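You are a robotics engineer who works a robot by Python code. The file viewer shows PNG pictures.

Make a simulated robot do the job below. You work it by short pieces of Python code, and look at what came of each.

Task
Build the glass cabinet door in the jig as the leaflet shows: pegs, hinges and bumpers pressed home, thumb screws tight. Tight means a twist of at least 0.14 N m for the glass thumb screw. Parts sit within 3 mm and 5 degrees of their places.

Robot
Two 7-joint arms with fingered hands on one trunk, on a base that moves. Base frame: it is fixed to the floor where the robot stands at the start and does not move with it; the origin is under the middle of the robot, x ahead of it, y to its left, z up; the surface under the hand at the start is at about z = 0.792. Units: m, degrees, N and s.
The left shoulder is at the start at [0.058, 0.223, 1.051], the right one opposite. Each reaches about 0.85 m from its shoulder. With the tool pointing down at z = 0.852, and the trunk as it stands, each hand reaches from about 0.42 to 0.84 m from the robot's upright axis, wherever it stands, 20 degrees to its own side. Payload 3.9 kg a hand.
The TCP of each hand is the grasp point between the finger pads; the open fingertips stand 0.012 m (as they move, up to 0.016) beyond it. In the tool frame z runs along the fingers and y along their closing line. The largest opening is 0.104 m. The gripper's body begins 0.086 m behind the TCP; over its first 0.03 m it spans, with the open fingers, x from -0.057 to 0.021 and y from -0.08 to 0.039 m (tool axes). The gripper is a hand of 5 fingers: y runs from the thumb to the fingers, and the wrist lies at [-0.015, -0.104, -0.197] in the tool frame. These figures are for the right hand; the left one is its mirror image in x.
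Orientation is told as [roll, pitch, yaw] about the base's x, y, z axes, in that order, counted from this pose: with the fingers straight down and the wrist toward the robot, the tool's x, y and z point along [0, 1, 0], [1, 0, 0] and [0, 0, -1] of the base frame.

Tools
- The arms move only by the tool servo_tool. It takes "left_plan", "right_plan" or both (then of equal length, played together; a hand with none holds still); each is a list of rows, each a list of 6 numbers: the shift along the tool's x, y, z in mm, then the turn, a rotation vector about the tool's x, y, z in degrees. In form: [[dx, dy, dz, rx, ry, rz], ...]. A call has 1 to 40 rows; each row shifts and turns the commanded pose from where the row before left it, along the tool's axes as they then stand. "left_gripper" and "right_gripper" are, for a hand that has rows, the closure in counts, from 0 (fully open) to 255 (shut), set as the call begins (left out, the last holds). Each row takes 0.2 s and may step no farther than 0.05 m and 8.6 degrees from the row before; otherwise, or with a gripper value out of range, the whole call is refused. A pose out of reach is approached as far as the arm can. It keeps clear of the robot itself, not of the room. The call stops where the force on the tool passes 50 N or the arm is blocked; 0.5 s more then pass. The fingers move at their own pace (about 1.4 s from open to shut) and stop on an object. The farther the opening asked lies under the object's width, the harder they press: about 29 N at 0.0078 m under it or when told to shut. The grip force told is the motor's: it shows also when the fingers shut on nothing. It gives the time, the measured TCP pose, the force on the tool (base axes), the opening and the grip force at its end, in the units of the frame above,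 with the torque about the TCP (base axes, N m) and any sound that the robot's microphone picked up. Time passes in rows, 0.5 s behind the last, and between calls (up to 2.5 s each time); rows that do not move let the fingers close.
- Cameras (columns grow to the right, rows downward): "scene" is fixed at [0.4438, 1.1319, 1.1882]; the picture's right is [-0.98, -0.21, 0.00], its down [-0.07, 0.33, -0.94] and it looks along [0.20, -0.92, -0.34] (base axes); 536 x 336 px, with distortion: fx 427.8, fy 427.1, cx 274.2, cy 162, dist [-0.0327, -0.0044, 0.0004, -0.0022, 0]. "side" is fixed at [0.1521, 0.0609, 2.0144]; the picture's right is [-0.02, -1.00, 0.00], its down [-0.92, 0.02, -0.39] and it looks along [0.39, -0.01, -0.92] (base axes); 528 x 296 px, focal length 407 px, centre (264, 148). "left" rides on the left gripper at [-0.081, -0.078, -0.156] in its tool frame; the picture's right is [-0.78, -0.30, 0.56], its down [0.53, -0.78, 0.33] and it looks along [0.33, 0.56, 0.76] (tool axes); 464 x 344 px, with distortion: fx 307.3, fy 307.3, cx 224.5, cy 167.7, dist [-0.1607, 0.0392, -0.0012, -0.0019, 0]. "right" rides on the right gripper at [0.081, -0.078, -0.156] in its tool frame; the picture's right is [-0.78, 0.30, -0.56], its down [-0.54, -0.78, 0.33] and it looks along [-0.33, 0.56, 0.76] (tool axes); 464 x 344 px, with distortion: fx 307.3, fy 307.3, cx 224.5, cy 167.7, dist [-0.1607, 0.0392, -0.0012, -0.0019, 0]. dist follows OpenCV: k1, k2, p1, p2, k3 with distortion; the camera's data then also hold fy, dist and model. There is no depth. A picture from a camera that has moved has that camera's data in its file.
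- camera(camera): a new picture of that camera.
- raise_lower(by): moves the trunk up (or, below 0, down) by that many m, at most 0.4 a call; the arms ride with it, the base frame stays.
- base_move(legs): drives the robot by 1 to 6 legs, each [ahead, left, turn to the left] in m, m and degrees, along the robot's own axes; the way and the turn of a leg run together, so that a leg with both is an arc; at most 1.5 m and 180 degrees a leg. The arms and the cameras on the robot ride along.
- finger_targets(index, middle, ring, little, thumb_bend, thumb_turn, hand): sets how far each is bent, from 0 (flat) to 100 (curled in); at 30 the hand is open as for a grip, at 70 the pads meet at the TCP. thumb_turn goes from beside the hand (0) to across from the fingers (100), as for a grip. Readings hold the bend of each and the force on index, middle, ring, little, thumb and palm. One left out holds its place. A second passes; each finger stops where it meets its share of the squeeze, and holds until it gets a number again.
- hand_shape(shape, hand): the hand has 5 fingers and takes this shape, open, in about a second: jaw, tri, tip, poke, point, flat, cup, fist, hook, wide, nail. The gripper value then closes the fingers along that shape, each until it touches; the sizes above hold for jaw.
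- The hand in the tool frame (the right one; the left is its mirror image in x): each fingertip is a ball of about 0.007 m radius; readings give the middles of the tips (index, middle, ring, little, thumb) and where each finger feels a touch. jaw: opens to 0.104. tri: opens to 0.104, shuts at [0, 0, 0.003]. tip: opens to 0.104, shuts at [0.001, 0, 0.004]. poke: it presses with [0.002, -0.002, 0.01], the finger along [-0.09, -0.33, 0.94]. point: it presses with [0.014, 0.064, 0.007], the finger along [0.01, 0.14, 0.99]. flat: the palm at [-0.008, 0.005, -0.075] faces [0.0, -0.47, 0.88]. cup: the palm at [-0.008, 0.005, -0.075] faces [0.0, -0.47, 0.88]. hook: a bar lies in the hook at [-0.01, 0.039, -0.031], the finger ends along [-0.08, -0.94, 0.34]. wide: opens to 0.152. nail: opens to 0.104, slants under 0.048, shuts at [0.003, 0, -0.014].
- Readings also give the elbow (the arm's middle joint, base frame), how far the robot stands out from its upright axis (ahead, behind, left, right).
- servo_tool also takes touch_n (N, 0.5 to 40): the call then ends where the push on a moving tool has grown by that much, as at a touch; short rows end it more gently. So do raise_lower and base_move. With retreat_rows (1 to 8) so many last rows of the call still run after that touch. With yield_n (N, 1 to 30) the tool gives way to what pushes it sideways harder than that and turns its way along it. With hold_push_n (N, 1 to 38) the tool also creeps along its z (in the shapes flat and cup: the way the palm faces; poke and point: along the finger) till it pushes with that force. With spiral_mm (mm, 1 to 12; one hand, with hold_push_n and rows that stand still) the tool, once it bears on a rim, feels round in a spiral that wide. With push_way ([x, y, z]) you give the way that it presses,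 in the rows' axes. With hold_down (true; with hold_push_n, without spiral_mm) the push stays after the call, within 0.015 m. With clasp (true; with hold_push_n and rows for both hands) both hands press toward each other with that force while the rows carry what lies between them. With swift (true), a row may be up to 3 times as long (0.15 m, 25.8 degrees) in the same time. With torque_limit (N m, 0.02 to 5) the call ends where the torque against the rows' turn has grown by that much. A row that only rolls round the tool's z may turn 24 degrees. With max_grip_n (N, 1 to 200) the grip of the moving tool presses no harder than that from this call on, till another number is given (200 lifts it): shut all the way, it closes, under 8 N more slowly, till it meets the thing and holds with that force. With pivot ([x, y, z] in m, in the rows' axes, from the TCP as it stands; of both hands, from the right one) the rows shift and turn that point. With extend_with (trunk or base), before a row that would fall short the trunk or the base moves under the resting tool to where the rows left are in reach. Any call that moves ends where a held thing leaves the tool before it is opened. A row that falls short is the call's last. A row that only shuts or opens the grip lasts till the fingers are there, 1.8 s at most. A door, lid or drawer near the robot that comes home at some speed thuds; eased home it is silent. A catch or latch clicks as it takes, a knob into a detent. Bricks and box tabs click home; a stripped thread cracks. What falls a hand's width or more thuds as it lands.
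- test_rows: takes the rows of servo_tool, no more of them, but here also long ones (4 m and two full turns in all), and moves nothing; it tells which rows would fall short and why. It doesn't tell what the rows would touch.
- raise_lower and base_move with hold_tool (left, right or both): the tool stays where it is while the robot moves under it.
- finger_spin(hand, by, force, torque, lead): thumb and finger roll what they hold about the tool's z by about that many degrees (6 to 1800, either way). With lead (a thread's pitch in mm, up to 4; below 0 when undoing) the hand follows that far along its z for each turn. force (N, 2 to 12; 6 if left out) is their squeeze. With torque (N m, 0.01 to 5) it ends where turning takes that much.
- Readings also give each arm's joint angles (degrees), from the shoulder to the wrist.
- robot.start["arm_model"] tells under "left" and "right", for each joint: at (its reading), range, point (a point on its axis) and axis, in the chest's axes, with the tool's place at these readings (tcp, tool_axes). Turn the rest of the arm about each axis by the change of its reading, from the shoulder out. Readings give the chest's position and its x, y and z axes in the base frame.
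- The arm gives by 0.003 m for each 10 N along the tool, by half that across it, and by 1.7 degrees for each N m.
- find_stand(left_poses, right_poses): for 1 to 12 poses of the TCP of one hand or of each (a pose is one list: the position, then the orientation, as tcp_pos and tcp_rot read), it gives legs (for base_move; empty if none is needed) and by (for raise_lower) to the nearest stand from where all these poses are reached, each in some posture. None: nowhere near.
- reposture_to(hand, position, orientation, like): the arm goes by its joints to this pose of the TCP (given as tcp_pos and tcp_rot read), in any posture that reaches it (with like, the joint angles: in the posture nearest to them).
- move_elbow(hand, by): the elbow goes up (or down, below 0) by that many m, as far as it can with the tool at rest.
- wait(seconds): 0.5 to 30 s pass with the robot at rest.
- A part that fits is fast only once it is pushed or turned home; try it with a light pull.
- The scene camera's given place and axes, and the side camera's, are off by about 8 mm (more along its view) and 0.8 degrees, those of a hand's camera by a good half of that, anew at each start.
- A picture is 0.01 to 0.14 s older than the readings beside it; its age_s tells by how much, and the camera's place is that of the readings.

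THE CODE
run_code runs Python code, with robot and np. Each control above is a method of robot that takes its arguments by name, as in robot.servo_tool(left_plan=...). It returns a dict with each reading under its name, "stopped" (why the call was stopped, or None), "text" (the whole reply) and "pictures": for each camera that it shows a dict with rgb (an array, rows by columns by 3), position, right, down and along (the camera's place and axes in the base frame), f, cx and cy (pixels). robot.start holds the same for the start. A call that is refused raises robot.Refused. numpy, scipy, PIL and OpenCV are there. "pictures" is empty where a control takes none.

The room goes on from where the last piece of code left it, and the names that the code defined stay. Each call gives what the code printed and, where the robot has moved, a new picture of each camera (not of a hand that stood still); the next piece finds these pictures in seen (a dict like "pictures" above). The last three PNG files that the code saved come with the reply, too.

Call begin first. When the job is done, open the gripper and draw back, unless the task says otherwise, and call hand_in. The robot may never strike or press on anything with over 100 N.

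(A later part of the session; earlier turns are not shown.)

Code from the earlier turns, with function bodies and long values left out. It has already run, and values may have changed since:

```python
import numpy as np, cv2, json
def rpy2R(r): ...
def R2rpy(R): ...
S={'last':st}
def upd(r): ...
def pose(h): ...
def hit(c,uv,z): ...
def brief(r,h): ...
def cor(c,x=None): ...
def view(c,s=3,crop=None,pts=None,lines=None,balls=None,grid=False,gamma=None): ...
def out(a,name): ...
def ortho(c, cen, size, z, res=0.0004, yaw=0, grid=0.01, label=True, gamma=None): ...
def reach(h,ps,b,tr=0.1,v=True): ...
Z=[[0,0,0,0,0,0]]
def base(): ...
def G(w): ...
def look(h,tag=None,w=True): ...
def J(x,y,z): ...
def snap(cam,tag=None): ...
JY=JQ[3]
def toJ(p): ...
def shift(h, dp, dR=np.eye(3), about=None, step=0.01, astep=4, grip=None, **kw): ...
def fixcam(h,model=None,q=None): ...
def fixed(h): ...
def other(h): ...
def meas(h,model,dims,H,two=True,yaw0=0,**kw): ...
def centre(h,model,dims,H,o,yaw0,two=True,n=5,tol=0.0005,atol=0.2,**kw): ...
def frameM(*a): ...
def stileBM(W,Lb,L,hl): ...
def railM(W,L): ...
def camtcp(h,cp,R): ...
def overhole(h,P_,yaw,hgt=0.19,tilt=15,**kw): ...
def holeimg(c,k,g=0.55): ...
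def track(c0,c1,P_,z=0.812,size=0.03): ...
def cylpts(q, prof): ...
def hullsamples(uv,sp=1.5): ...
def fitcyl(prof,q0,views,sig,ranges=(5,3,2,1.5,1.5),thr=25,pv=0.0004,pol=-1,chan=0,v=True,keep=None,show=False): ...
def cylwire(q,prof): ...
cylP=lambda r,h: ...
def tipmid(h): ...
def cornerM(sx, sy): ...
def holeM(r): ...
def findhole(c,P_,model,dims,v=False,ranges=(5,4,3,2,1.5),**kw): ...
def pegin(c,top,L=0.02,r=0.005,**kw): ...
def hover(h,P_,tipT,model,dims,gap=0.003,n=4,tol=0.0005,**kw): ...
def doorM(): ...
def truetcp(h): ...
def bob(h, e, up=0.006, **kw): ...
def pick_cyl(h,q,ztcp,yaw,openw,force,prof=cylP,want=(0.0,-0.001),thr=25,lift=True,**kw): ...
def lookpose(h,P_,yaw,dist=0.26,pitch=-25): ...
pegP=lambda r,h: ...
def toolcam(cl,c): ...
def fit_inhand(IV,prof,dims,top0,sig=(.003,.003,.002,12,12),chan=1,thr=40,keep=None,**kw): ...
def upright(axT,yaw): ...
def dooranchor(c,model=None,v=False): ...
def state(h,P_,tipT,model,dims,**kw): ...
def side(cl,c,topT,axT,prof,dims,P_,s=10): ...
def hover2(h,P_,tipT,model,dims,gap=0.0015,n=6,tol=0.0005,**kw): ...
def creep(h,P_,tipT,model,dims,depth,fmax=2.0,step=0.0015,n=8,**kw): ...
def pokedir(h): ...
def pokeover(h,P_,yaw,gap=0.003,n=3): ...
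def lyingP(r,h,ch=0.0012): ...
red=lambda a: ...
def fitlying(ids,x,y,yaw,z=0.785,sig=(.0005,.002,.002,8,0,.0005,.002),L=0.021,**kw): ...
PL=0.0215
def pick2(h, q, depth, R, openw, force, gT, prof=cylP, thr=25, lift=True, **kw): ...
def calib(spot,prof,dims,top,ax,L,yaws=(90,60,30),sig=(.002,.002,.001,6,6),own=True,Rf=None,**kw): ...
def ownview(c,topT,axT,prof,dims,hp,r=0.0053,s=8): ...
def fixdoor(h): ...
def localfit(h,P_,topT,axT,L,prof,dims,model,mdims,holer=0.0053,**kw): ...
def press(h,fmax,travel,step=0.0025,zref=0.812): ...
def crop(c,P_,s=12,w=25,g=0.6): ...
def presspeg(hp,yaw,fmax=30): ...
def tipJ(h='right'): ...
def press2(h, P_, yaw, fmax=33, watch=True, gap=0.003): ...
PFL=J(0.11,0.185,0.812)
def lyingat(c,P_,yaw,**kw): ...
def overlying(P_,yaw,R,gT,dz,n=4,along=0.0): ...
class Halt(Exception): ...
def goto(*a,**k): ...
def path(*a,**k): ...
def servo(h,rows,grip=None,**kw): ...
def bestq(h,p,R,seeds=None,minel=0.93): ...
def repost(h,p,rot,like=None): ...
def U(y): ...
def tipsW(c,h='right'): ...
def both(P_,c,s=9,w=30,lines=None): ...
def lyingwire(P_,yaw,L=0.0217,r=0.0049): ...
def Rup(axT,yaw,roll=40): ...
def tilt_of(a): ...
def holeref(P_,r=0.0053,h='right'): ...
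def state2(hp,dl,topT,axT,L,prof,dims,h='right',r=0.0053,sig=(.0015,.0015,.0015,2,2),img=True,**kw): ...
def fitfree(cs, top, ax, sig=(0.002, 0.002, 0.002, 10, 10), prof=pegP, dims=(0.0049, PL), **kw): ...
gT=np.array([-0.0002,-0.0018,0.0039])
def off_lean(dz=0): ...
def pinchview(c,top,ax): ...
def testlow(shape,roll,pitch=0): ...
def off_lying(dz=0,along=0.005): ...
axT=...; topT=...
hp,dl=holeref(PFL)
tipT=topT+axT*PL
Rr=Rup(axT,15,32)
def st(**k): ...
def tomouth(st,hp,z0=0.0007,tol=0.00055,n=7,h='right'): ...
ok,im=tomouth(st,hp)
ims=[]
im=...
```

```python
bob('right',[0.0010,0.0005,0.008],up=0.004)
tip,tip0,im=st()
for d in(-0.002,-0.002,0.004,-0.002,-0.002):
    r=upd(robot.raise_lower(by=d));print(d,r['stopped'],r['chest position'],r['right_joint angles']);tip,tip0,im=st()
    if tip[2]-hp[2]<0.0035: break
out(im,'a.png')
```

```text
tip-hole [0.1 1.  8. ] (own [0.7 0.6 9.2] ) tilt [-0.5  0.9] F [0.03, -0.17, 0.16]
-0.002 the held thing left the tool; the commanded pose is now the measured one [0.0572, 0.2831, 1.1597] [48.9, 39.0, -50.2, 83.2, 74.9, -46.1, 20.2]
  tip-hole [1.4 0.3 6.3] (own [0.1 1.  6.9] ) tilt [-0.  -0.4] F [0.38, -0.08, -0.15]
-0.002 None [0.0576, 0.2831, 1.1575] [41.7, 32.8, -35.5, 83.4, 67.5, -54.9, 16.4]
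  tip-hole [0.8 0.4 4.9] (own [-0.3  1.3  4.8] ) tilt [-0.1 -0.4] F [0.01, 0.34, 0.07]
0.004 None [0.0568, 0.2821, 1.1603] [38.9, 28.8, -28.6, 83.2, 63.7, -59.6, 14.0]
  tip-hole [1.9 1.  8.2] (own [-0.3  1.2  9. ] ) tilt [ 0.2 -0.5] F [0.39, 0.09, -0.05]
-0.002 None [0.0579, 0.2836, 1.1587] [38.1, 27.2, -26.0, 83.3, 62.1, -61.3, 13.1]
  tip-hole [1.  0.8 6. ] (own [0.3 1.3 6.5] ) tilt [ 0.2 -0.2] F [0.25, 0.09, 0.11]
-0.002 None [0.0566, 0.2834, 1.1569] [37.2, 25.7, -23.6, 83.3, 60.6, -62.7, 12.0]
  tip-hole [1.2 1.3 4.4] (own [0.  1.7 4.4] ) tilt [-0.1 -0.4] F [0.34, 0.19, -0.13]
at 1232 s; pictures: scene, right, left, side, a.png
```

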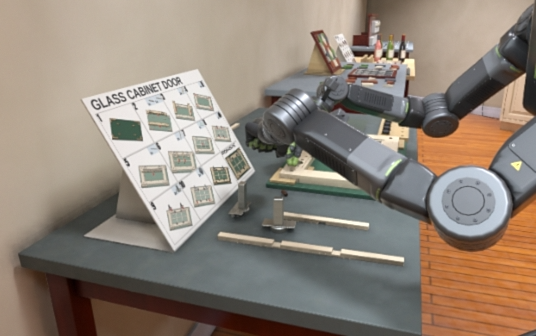

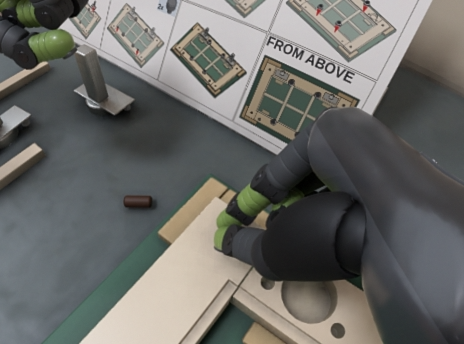

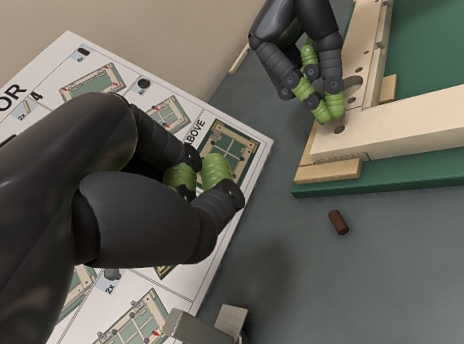

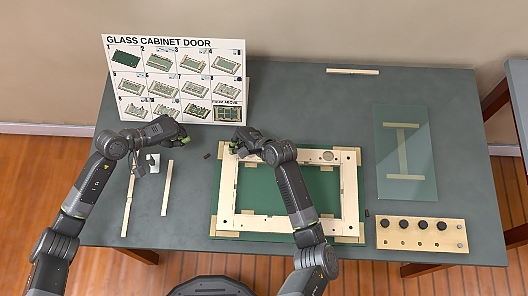

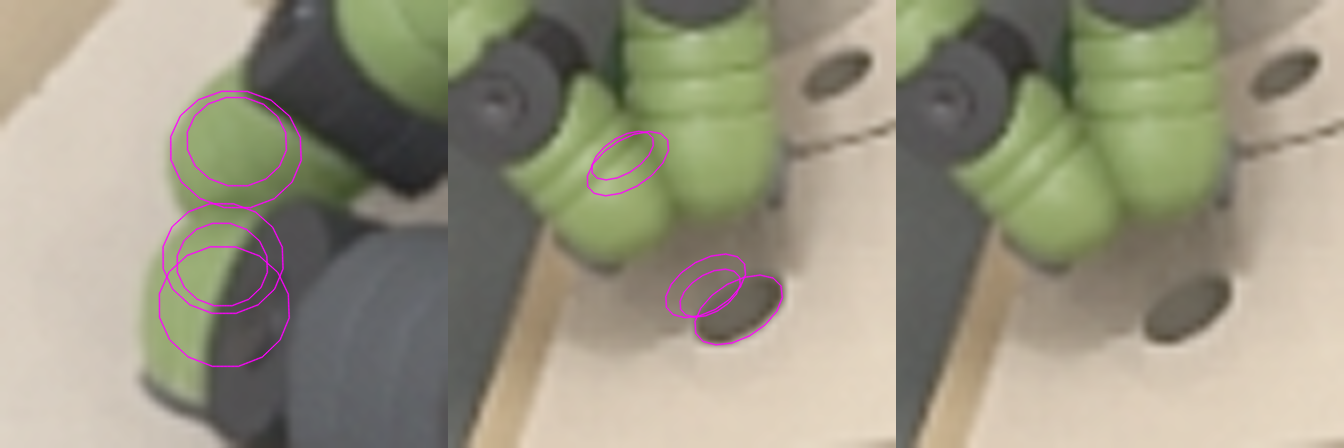

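```python
c=look('right');dooranchor(c);cl=look('left');dooranchor(cl)
P0=hit(cor(c),[138,202],0.785);e0=hit(cor(c),[152,202],0.785)-P0;y0=np.degrees(np.arctan2(e0[1],e0[0]));print(P0,y0)
PB,yB,dm,ims=fitlying([c['id'],cl['id']],P0[0],P0[1],y0,z=0.785);print(PB,yB,dm,toJ(PB))
out(np.hstack(ims),'a.png')
print(S['last']['right_joint angles'],S['last']['right_elbow'],S['last']['left_joint angles'],S['last']['left_elbow'],S['last']['trunk travel left (down, up)'])
yT=yB+180 if yB<0 else yB
reach('right',[[*PB,r_,0,yT-90] for r_ in(0,-54)],list(base()))
```

```text
[0.641  0.2386 0.785 ] -54.818973848273686
cyl [-0.0003  0.0005 -0.0003  0.8683  0.      0.0047  0.0212] [49, 46]
[0.6412 0.2391 0.7853] -55.68723252641666 [0.0047 0.0212] [0.1047 0.2649 0.7853]
[37.2, 25.7, -23.6, 83.3, 60.6, -62.7, 12.0] [0.2807, -0.0731, 0.9166] [47.8, 18.0, -36.3, 79.2, -109.9, 54.1, 145.0] [0.3273, 0.5994, 0.9429] [-0.272, 0.12]
right [0.641163144823334, 0.23914008087435917, 0.7853276507323825, 0, 0, 34.312767473583335] margin 49 [ 71.  26. -89.  79.  55. -45.  30.] [ 0.38 -0.06  1.05]
right [0.641163144823334, 0.23914008087435917, 0.7853276507323825, -54, 0, 34.312767473583335] margin 32 [ 63.   9. -95.  80.  -1. -82.  35.] [0.38 0.03 1.  ]
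at 1238 s; pictures: scene, side, a.png
```

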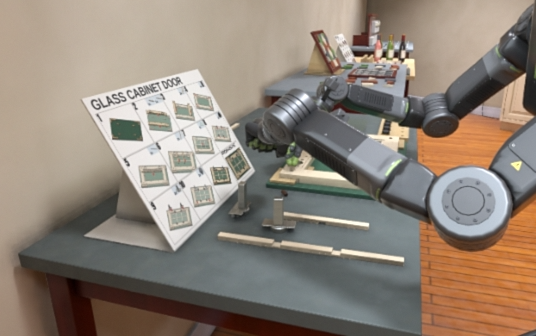

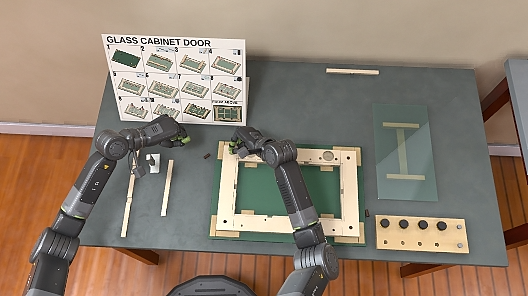

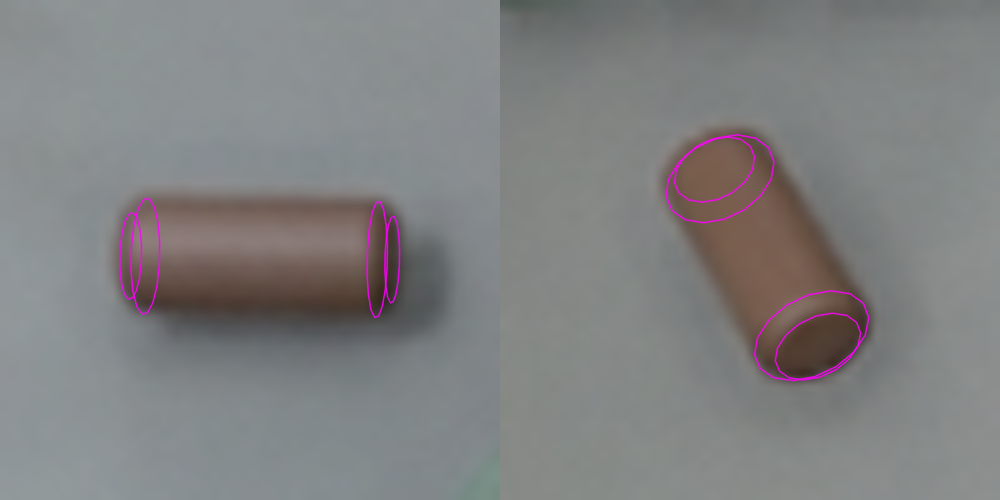

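```python
yB=yT;psi=yB-90
LV=lookpose('left',PFL,-60,0.29,-24)
shift('right',[0,0,0.04],step=0.02);servo('right',Z*3,G(0.019))
goto('left',LV[0]+[-0.03,0.05,0.06],LV[1],v=False);goto('left',LV[0]+[-0.06,0.22,0.10],LV[1])
for h,d in(('right',0.11),('left',0.12)):
    r=upd(robot.move_elbow(hand=h,by=d));print(r[h+'_elbow'],r[h+'_joint angles'])
Rg=rpy2R([-52,0,psi]);g=PB+U(yB)*0.005
path('right',[(g+[0,-0.02,0.09]-R@gT,R) for R in(rpy2R([-10,0,25]),)]+[(g+[0,0,0.07]-Rg@gT,Rg),(g+[0,0,0.025]-Rg@gT,Rg)],astep=5,step=0.015)
print(S['last']['right_joint angles'],S['last']['right_elbow'])
c,e,top=off_lying(0.005);cs=snap('scene');cl=snap('left');print(c['position'])
out(view(cs,4,(200,90,420,290)),'a.png');out(np.hstack([view(c,2),view(cl,2)]),'b.png')
```

```text
left pos [0.6008, 0.5214, 0.9828] rot [0.2, -24.3, -60.4] F [1.0, -0.4, -0.1] T [0.02, -0.02, 0.01] w 0.0002 gf 0.1 ff [0.1, 0.0, 0.0, 0.1, 0.1, 0.0] stopped None {}
  !! off by 4.3 mm 0.5 deg {}
[0.3112, -0.1574, 1.0407] [63.6, 45.4, -68.3, 86.5, 83.2, -39.8, 27.0]
[0.2459, 0.7943, 1.1093] [73.9, 64.5, -70.3, 92.3, -54.3, 45.5, 127.9]
right pos [0.6375, 0.2479, 0.813] rot [-52.1, 0.1, 34.2] F [0.4, -0.6, 0.1] T [-0.02, 0.0, -0.03] w 0.019 gf 0.1 ff [0.0, 0.0, 0.0, 0.0, 0.0, 0.1] stopped None {}
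[76.6, 8.6, -107.1, 85.0, 13.6, -83.5, 44.7] [0.4097, 0.0314, 1.061]
  off [  1.2  -0.9 -20.2] peg d [-0.4 -0.3  0.1] tips [30.3, 30.9] [-0.12, -0.03, -0.13] [0.0, 0.0, 0.1, 0.0, 0.1, 0.0]
[0.4758 0.3465 0.8444]
at 1255 s; pictures: scene, right, left, side, a.png, b.png
```

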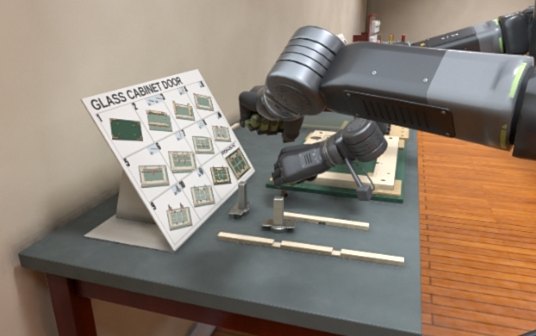

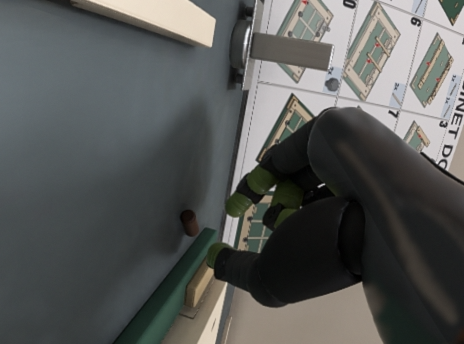

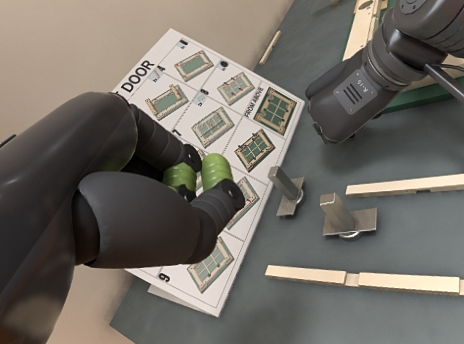

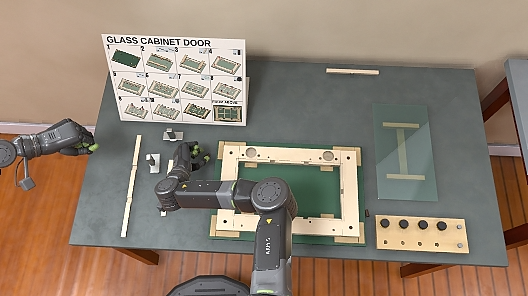

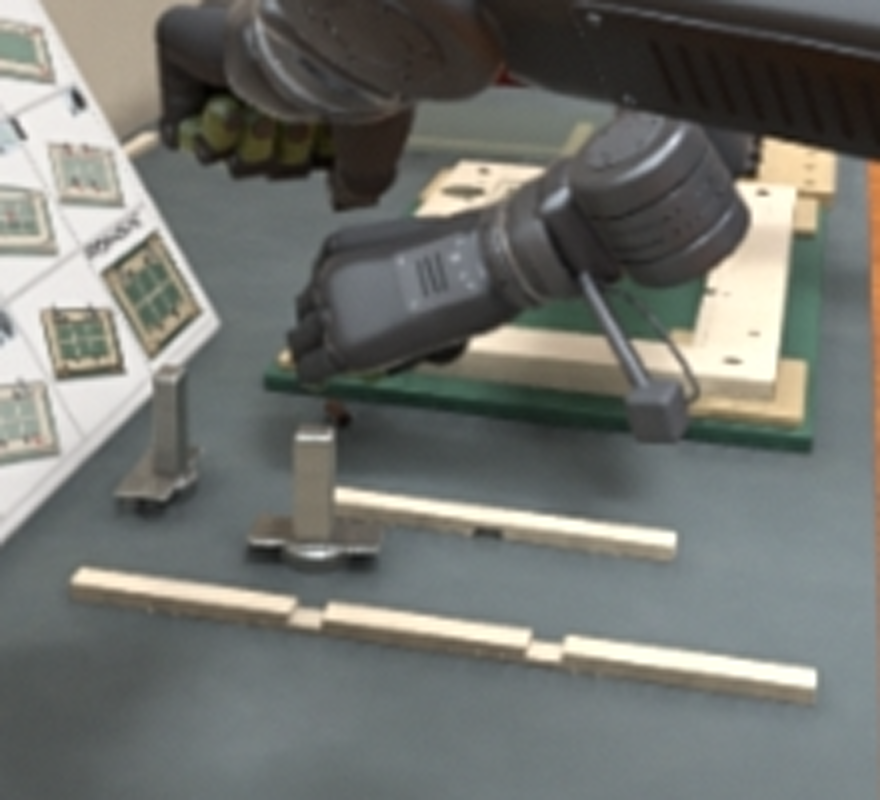

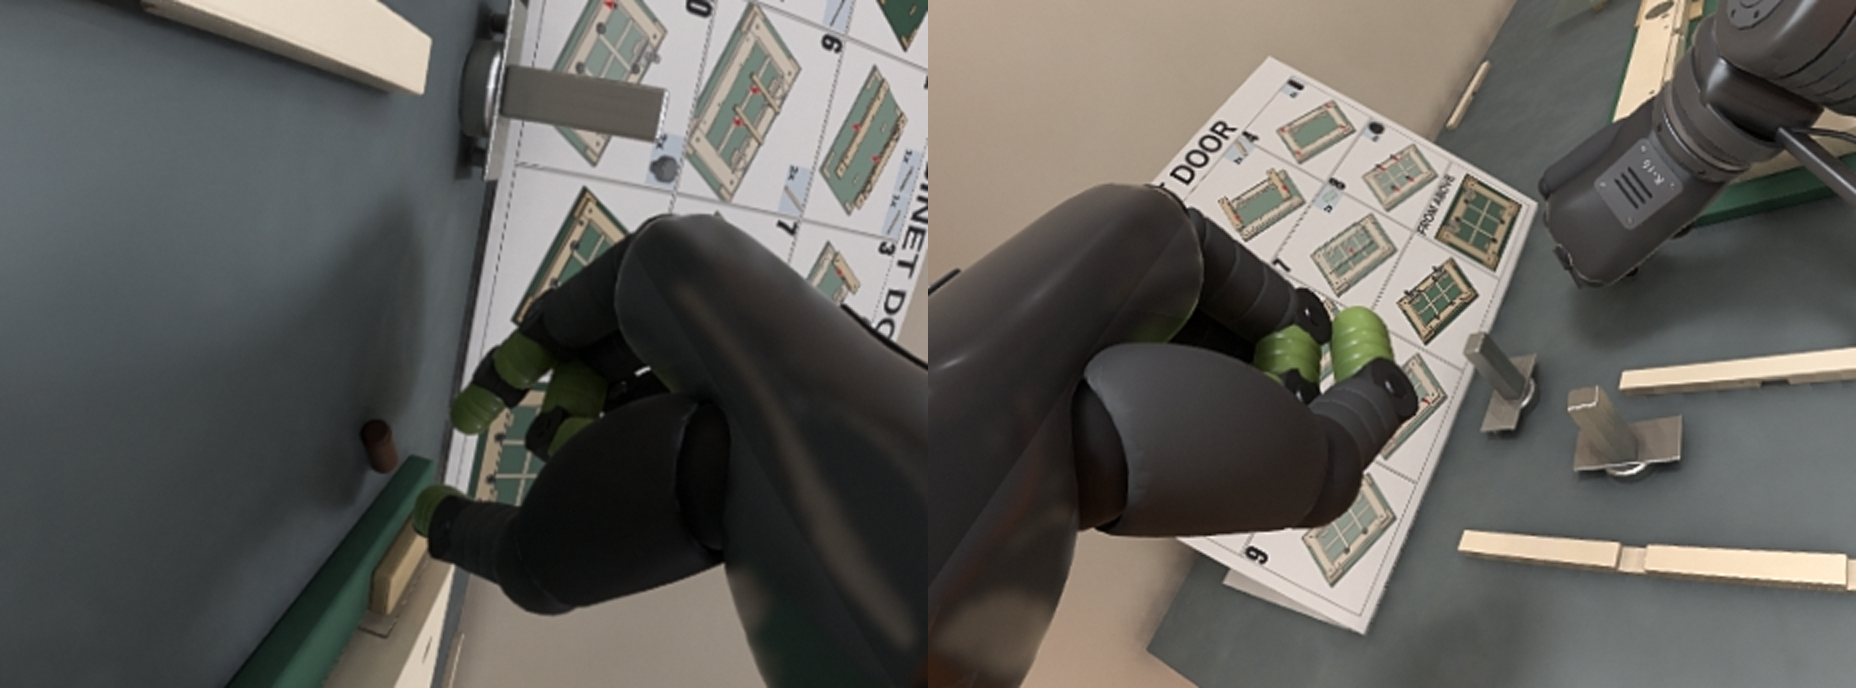

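```python
def off_lying(dz=0,along=0.005,anch=False):
    c=look('right');u=U(yB)
    if anch: dooranchor(c)
    top,ax,ims=fitfree([c],PB+u*PL/2,-u,sig=(.002,.002,1e-5,0,0),pv=1e-6,v=False,thr=8,chan=red,pol=1)
    e=top+ax*(PL/2-along)+[0,0,dz]-(c['tp']+c['tR']@gT);L=S['last']
    print('  off',(e*1000).round(1),'peg d',((top-PB-u*PL/2)*1000).round(1),L['right_mean force'],L['right_finger forces'],L['right_width']);return c,e,top
def downlying(**k):
    for i in range(4):
        c,e,top=off_lying(0.005,**k)
        if i>0 and np.abs(e[:2]).max()<0.0009 and abs(e[2])<0.001 or i==3: break
        r=bob('right',e*(1 if i==0 else 0.7),up=0.004,**({'touch_n':2} if i==0 else {}))
        if r['stopped']: raise Halt(r['stopped'])
    for i in range(8):
        shift('right',[0,0,-0.0008],step=0.0004);c,e,top=off_lying(0,**k)
        if max(S['last']['right_finger forces'])>0.35 or S['last']['right_mean force'][2]>1 or e[2]>-0.0008: break
    return c,e,top
c,e,top=downlying()
out(pinchview(c,top,-U(yB)),'a.png')
```

```text
off [  1.3  -1.3 -20.5] peg d [-0.3 -0.2  0.1] [0.44, -0.29, -0.24] [0.0, 0.1, 0.0, 0.0, 0.0, 0.1] 0.019
  off [ 0.4  0.9 -1.3] peg d [-0.6 -0.4  0.2] [0.02, -0.24, 0.08] [0.0, 0.1, 0.1, 0.1, 0.0, 0.0] 0.019
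  off [-0.3  0.2  0.4] peg d [-0.8 -0.5  0.1] [-0.16, -0.11, -0.21] [0.0, 0.1, 0.1, 0.0, 0.0, 0.1] 0.019
  off [-1.4 -0.  -3.2] peg d [-0.6 -0.4  0.3] [0.07, 0.53, 0.2] [0.0, 0.0, 0.0, 0.0, 0.0, 0.0] 0.019
  off [-0.5  0.  -3.4] peg d [0.1 0.1 0.1] [-0.16, 0.25, 0.17] [0.0, 0.1, 0.1, 0.0, 0.0, 0.0] 0.019
  off [-1.8  0.9 -2.2] peg d [-0.8 -0.6  0.1] [-0.11, -0.21, 0.99] [1.0, 0.1, 0.0, 0.1, 0.2, 0.0] 0.019
at 1263 s; pictures: scene, right, side, a.png
```

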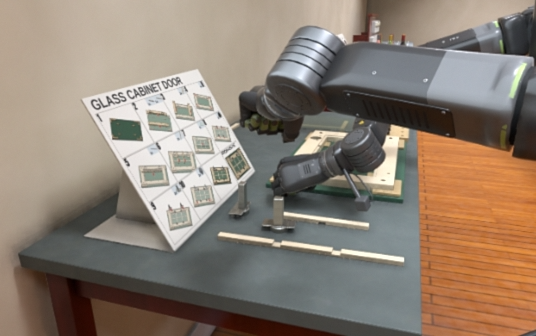

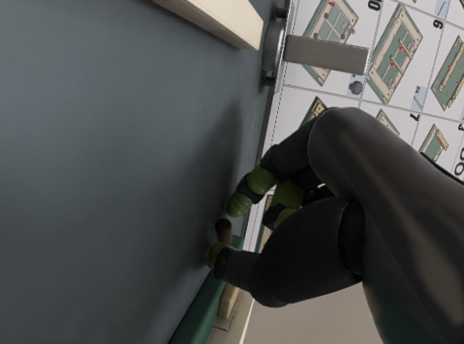

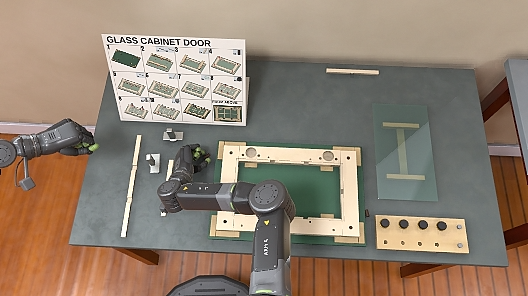

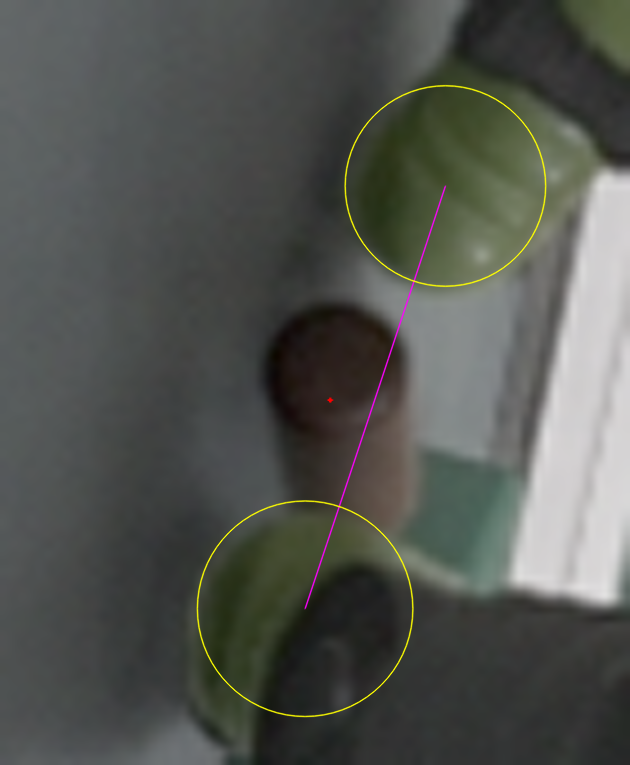

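```python
r=servo('right',Z*6,255,max_grip_n=3);brief(r,'right');print(r.get('right_touch'))
c,e,top=off_lying(0);a0=pinchview(c,top,-U(yB))
topT,axT=c['tR'].T@(top-c['tp']),c['tR'].T@-U(yB)
r=shift('right',[0,0,0.008],step=0.001);brief(r,'right')
if r['stopped'] or min(r['right_finger forces'][0],r['right_finger forces'][4])<0.3: out(a0,'a.png');raise Halt('no hold')
c=look('right');top,ax,ims=fitfree([c],c['tp']+c['tR']@topT,c['tR']@axT,sig=(.0015,.0015,.0015,2,2),pv=1e-6,thr=8,chan=red,pol=1,v=False)
topT,axT=c['tR'].T@(top-c['tp']),c['tR'].T@ax;print(topT,axT)
out(np.hstack([a0,pinchview(c,top,ax)]),'a.png')
```

```text
right pos [0.6393, 0.2468, 0.7903] rot [-52.2, 0.1, 34.2] F [-0.3, 0.9, 4.1] T [-0.01, -0.03, 0.01] w 0.0021 gf 3.2 ff [6.6, 0.0, 0.0, 0.1, 4.0, 0.0] stopped None {}
[[0.0022, 0.0079, 0.0082], None, None, None, [0.0007, -0.004, 0.0045]]
  off [ 0.1  0.7 -3. ] peg d [ 0.5  0.4 -0.6] [0.26, 0.75, 3.0] [6.6, 0.1, 0.1, 0.0, 4.1, 0.1] 0.0021
right pos [0.639, 0.2457, 0.7978] rot [-52.1, 0.2, 34.3] F [-0.2, 0.4, -0.1] T [0.0, 0.03, -0.02] w 0.0015 gf 3.3 ff [3.9, 0.0, 0.0, 0.0, 4.0, 0.0] stopped None {}
[ 0.0061 -0.0015  0.001 ] [-0.6129  0.0027  0.7902]
at 1268 s; pictures: scene, right, side, a.png
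```

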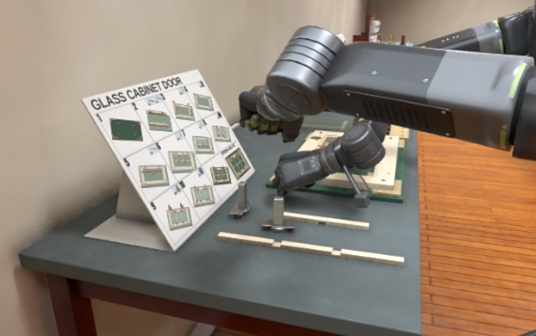

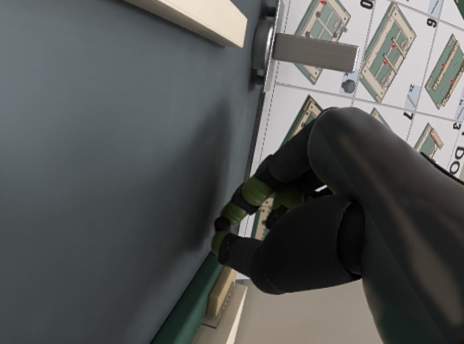

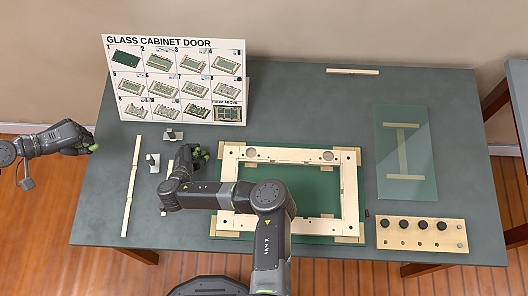

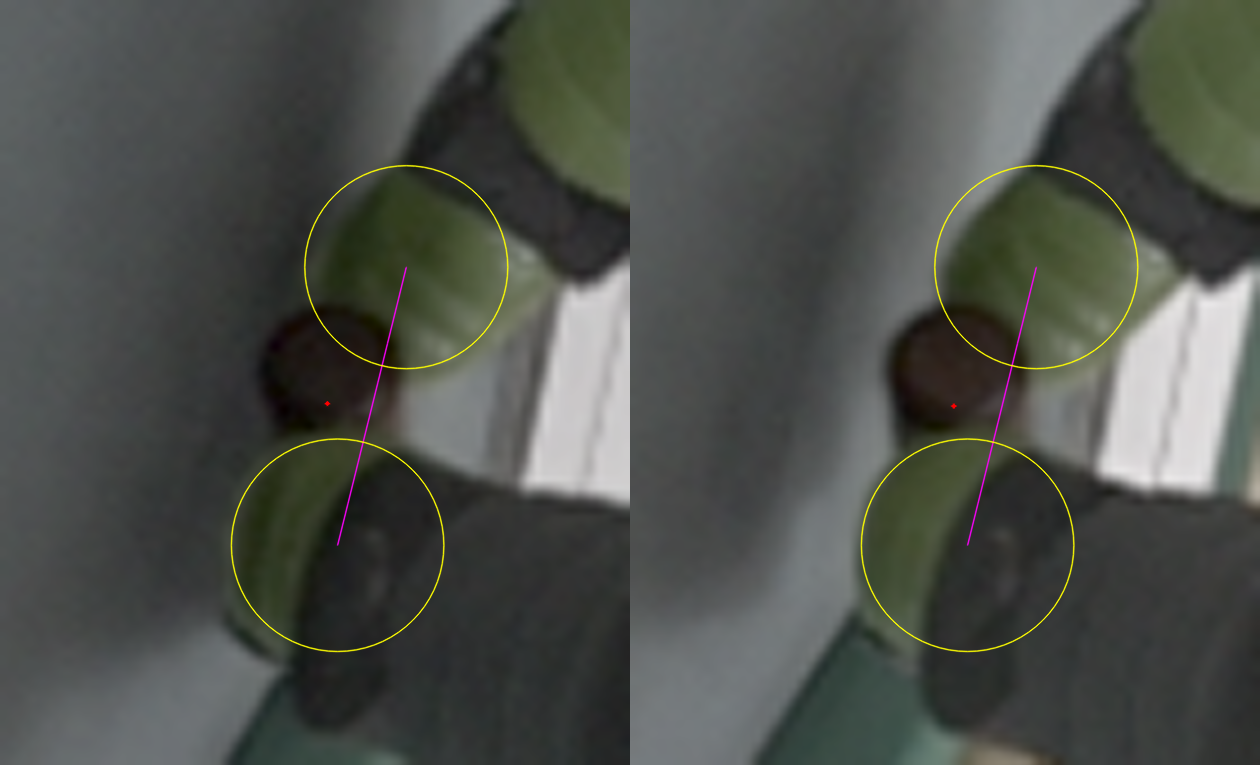

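```python
tipT=topT+axT*PL;Rr=Rup(axT,15,38);pin=hp+[0,0,0.028]
r=path('right',[(np.array([0.638,0.235,0.842])-Rg@gT,Rg),(pin+[0,0.03,0.003]-rpy2R([-10,0,25])@gT,rpy2R([-10,0,25])),(hp+[0,0,0.011]-Rr@tipT,Rr)],step=0.01,astep=5,v=False)
path('left',[(LV[0]+[-0.02,0.03,0.04],LV[1]),LV],step=0.03,v=False)
cl=fixdoor('left')
def st(**k):
    global topT,axT
    return state2(hp,dl,topT,axT,PL,pegP,[0.0049,PL],thr=20,**k)
c=look('right');dooranchor(c);cl=fixed('left');dooranchor(cl);cl['position']=cl['position']+dl
top,ax,ims=fitfree([c,cl],c['tp']+c['tR']@topT,c['tR']@axT,sig=(.002,.002,.002,4,4),pv=1e-6,thr=20)
topT,axT=c['tR'].T@(top-c['tp']),c['tR'].T@ax;print(topT,axT,ax,(top+ax*PL-hp)*1000,S['last']['right_finger forces'])
out(np.hstack(ims),'a.png')
```

```text
cyl [ 0.0013  0.0016 -0.0012  0.3225  2.3832  0.0049  0.0215] [30, 41]
[0.0063 0.0002 0.0027] [-0.5997 -0.0361  0.7994] [-0.0359  0.012  -0.9993] [-0.1754 -0.6086  8.8554] [3.5, 0.0, 0.0, 0.0, 3.7, 0.0]
at 1277 s; pictures: scene, right, left, side, a.png
```

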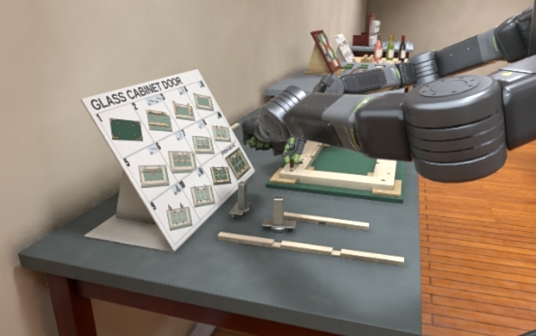

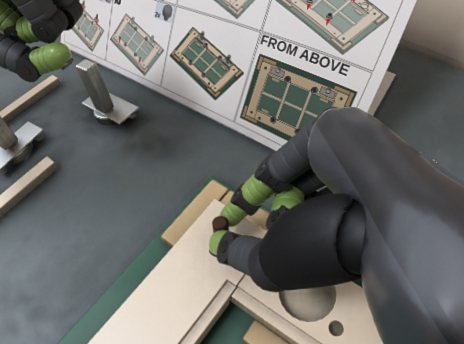

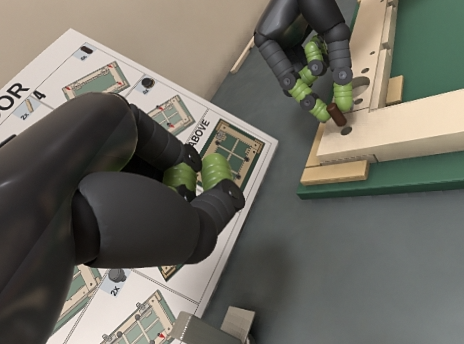

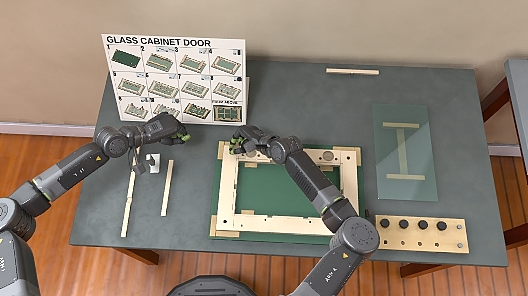

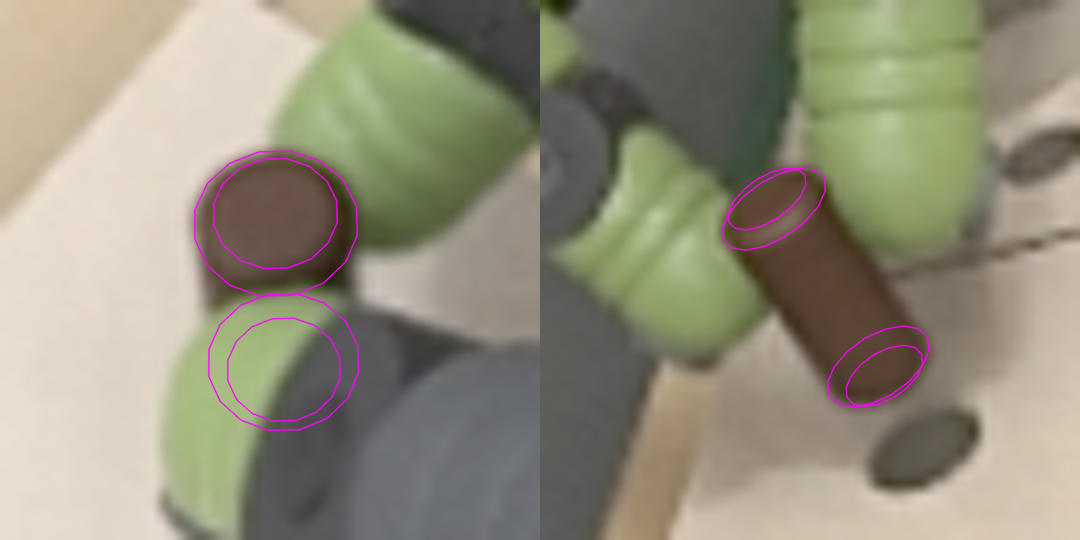

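```python
def held(h='right'):
    f=S['last'][h+'_finger forces'];return f[0]>0.3 and f[4]>0.3
def mouthdrop(st,hp,tipT,axT,yaw,roll,n=7,zt=0.0):
    Rr=Rup(axT,yaw,roll);p,R=pose('right')
    shift('right',[0,0,0],dR=Rr@R.T,about=p+R@tipT,astep=1.5)
    tip,tip0,im=st();e=hp+[0,0,0.002]-tip;bob('right',e,up=0.002)
    for i in range(n):
        tip,tip0,im=st();d=tip-hp
        if not held(): return False,im
        if np.linalg.norm(d[:2])<0.0007+0.00005*i and d[2]<0.0007:
            servo('right',Z*3,G(0.022));return True,im
        e=hp+[0,0,zt if np.linalg.norm(d[:2])<0.0013 else 0.001]-tip
        bob('right',np.r_[e[:2]*0.6,e[2]],up=0.004)
    return False,im
ok,im=mouthdrop(st,hp,topT+axT*PL,axT,15,38);print(ok)
c=look('right');cl=fixed('left')
out(np.vstack([im,np.hstack([crop(c,hp+[0,0,0.008],s=8,w=28,g=0.7),crop(cl,hp+[0,0,0.008],s=8,w=28,g=0.7),im[:,:448]*0])]),'a.png')
```

```text
tip-hole [-0.3  1.2  8.9] (own [-0.6  1.   9. ] ) tilt [0.2 0.4] F [0.15, -0.18, -0.05]
  tip-hole [1.  2.  8.4] (own [-0.6  1.1  9. ] ) tilt [0.2 0.2] F [0.14, 0.14, 0.35]
False
at 1281 s; pictures: scene, side, a.png
```

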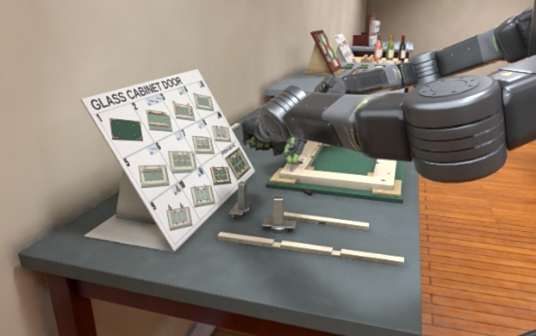

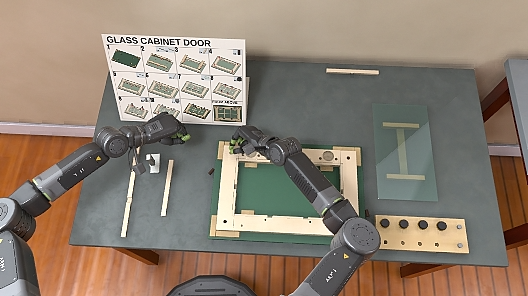

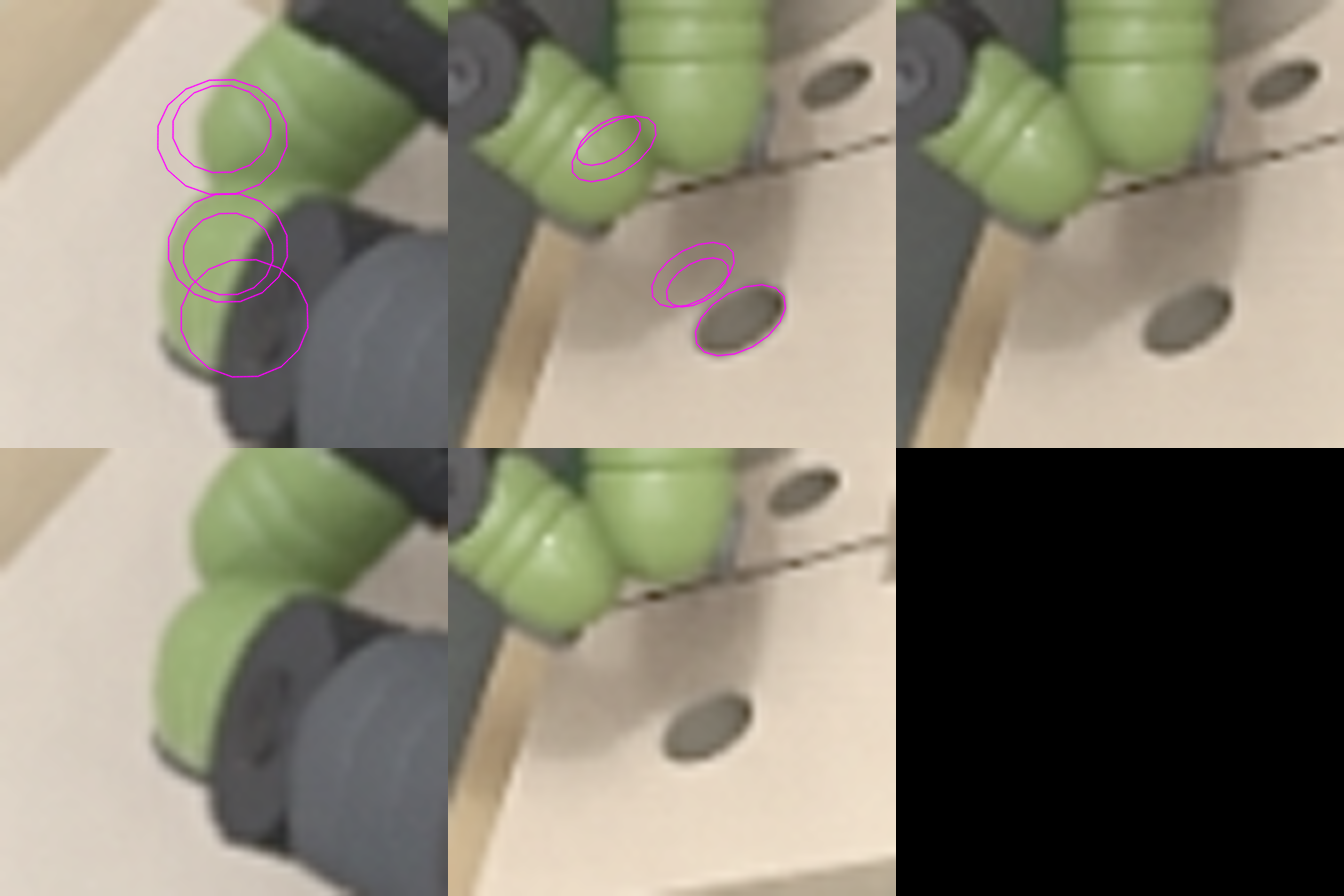

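```python
shift('right',[0,0,0.03],step=0.015)
c=look('right');dooranchor(c);cl=look('left');dooranchor(cl)
out(np.hstack([view(c,2,grid=20),view(cl,2,grid=20)]),'a.png')
```

```text
at 1283 s; pictures: scene, right, side, a.png
```

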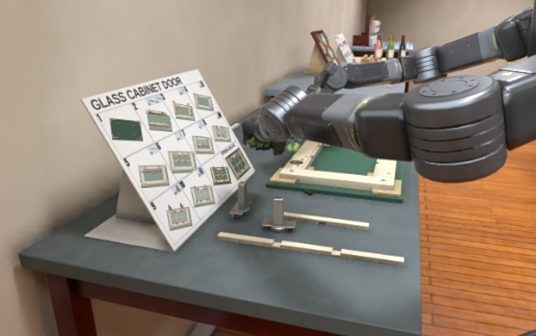

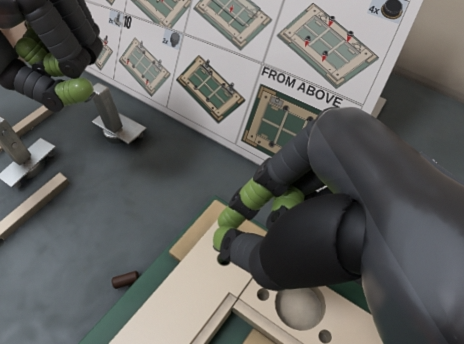

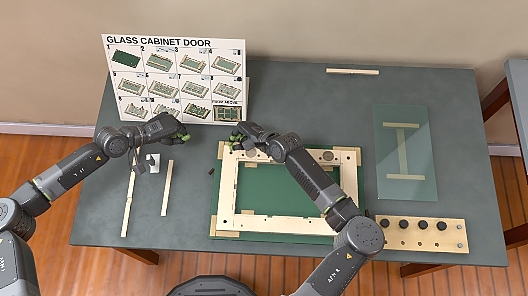

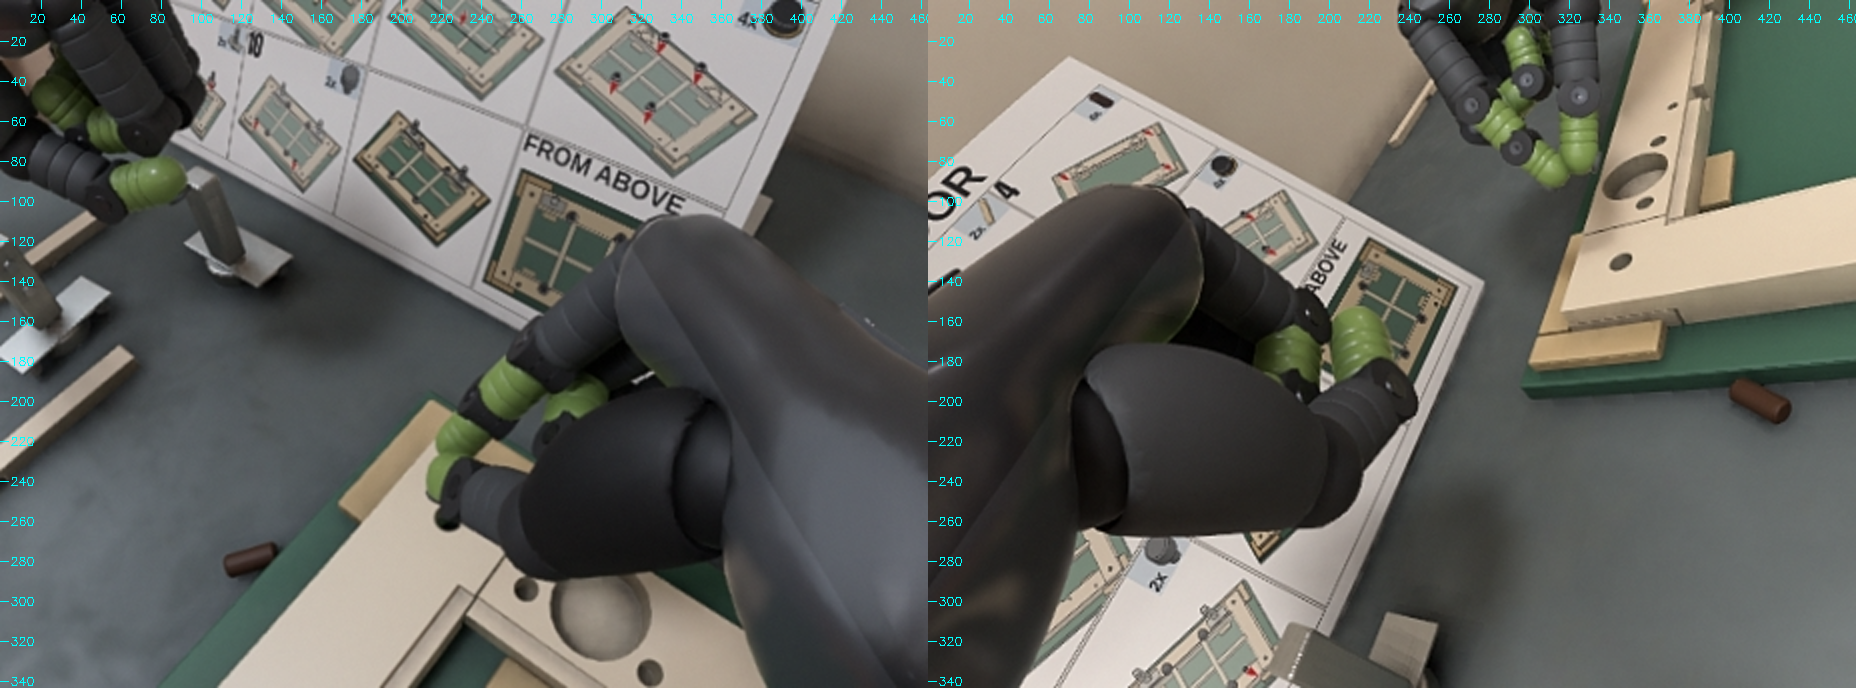

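```python
P0=hit(cor(c),[125,280],0.785);e0=hit(cor(c),[113,284],0.785)-hit(cor(c),[137,276],0.785);y0=np.degrees(np.arctan2(e0[1],e0[0]));print(P0,y0)
PB,yB,dm,ims=fitlying([c['id'],cl['id']],P0[0],P0[1],y0,z=0.785);print(PB,yB,dm,toJ(PB))
for uv in([320,187],[420,180],[450,177]): print(toJ(hit(cor(cl),uv,0.792)))
for uv in([320,196],[380,192],[450,189]): print(toJ(hit(cor(cl),uv,0.780)))
out(np.hstack(ims),'a.png');out(ortho(c,PB[:2],(0.10,0.10),0.788,res=0.00015,yaw=JY,gamma=0.7),'b.png')
```

```text
[0.5881 0.2232 0.785 ] 143.89698264534022
cyl [-0.0002 -0.0001 -0.0005  2.0213  0.      0.0047  0.0213] [41, 54]
[0.5885 0.223  0.7852] 141.87572118325326 [0.0047 0.0213] [0.0533 0.245  0.7852]
[0.1343 0.2303 0.792 ]
[0.0492 0.2324 0.792 ]
[0.0287 0.2323 0.792 ]
[0.1402 0.2313 0.78  ]
[0.0837 0.2315 0.78  ]
[0.0309 0.2337 0.78  ]
at 1283 s; pictures: a.png, b.png
```

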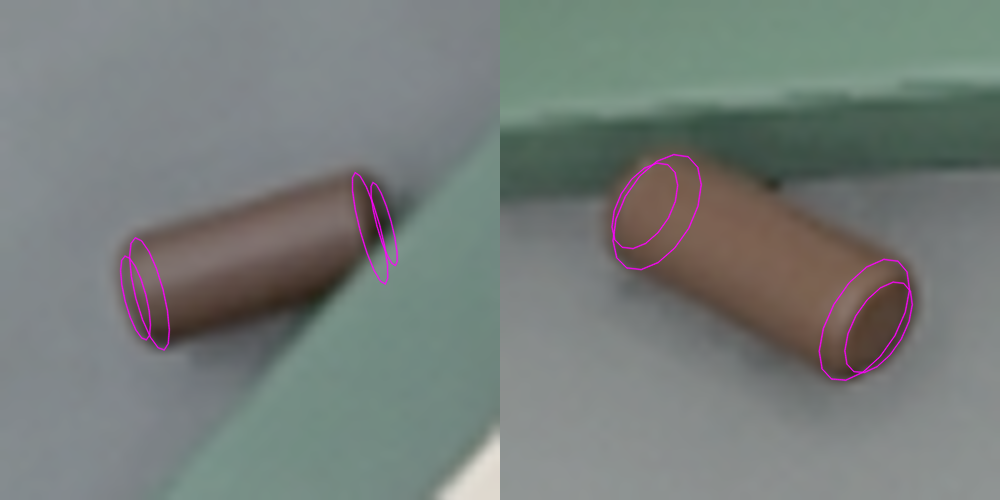

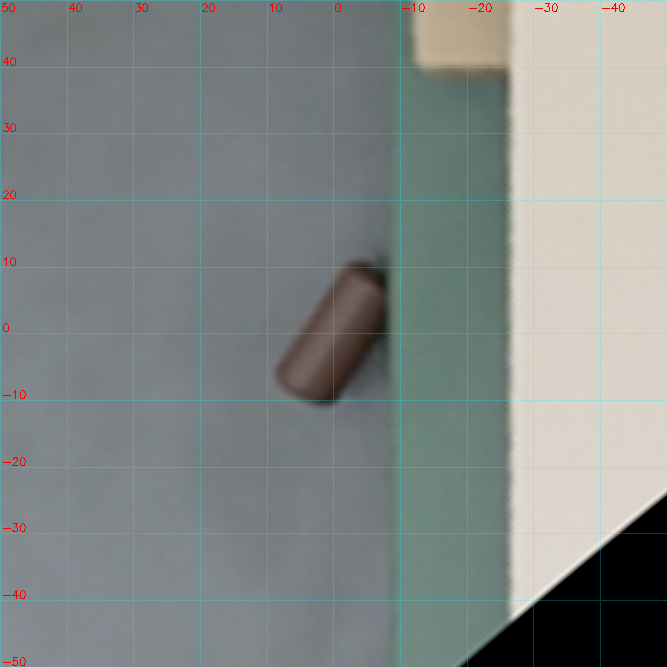

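```python
LW=lookpose('left',PB,-60,0.36,-22);print(LW[0])
goto('left',LV[0]+[-0.01,0.01,0.03],LV[1],v=False);goto('left',LW[0],LW[1])
goto('right',J(0.03,0.23,0.87),[10,-10,5],v=False)
upd(robot.hand_shape(shape='poke',hand='right'));servo('right',Z*3)
cl=fixdoor('left')
t=pokeover('right',J(0.030,0.244,0.792),0,gap=0.002)
c,tj=tipJ();print(tj)
r=shift('right',[0,0,0.7895-tj[2]/1000],step=0.003,touch_n=1.5);print(r['stopped'])
c,tj=tipJ();print(tj,S['last']['right_finger forces'])
out(np.hstack([crop(c,PB,s=6,w=45),crop(fixed('left'),PB,s=6,w=45)]),'a.png')
```

```text
[0.5866 0.4088 0.9046]
left pos [0.5869, 0.4093, 0.905] rot [-0.1, -22.0, -60.0] F [-0.1, 0.3, -1.1] T [0.0, -0.02, 0.0] w 0.0002 gf 0.0 ff [0.0, 0.1, 0.0, 0.0, 0.0, 0.0] stopped None {}
  finger off [ 0.3 -0.1  0.1]
[ 29.7 244.  801. ]
None
[ 30.7 245.2 789.3] [0.1, 0.0, 0.0, 0.0, 0.1, 0.0]
at 1297 s; pictures: scene, right, left, side, a.png
```

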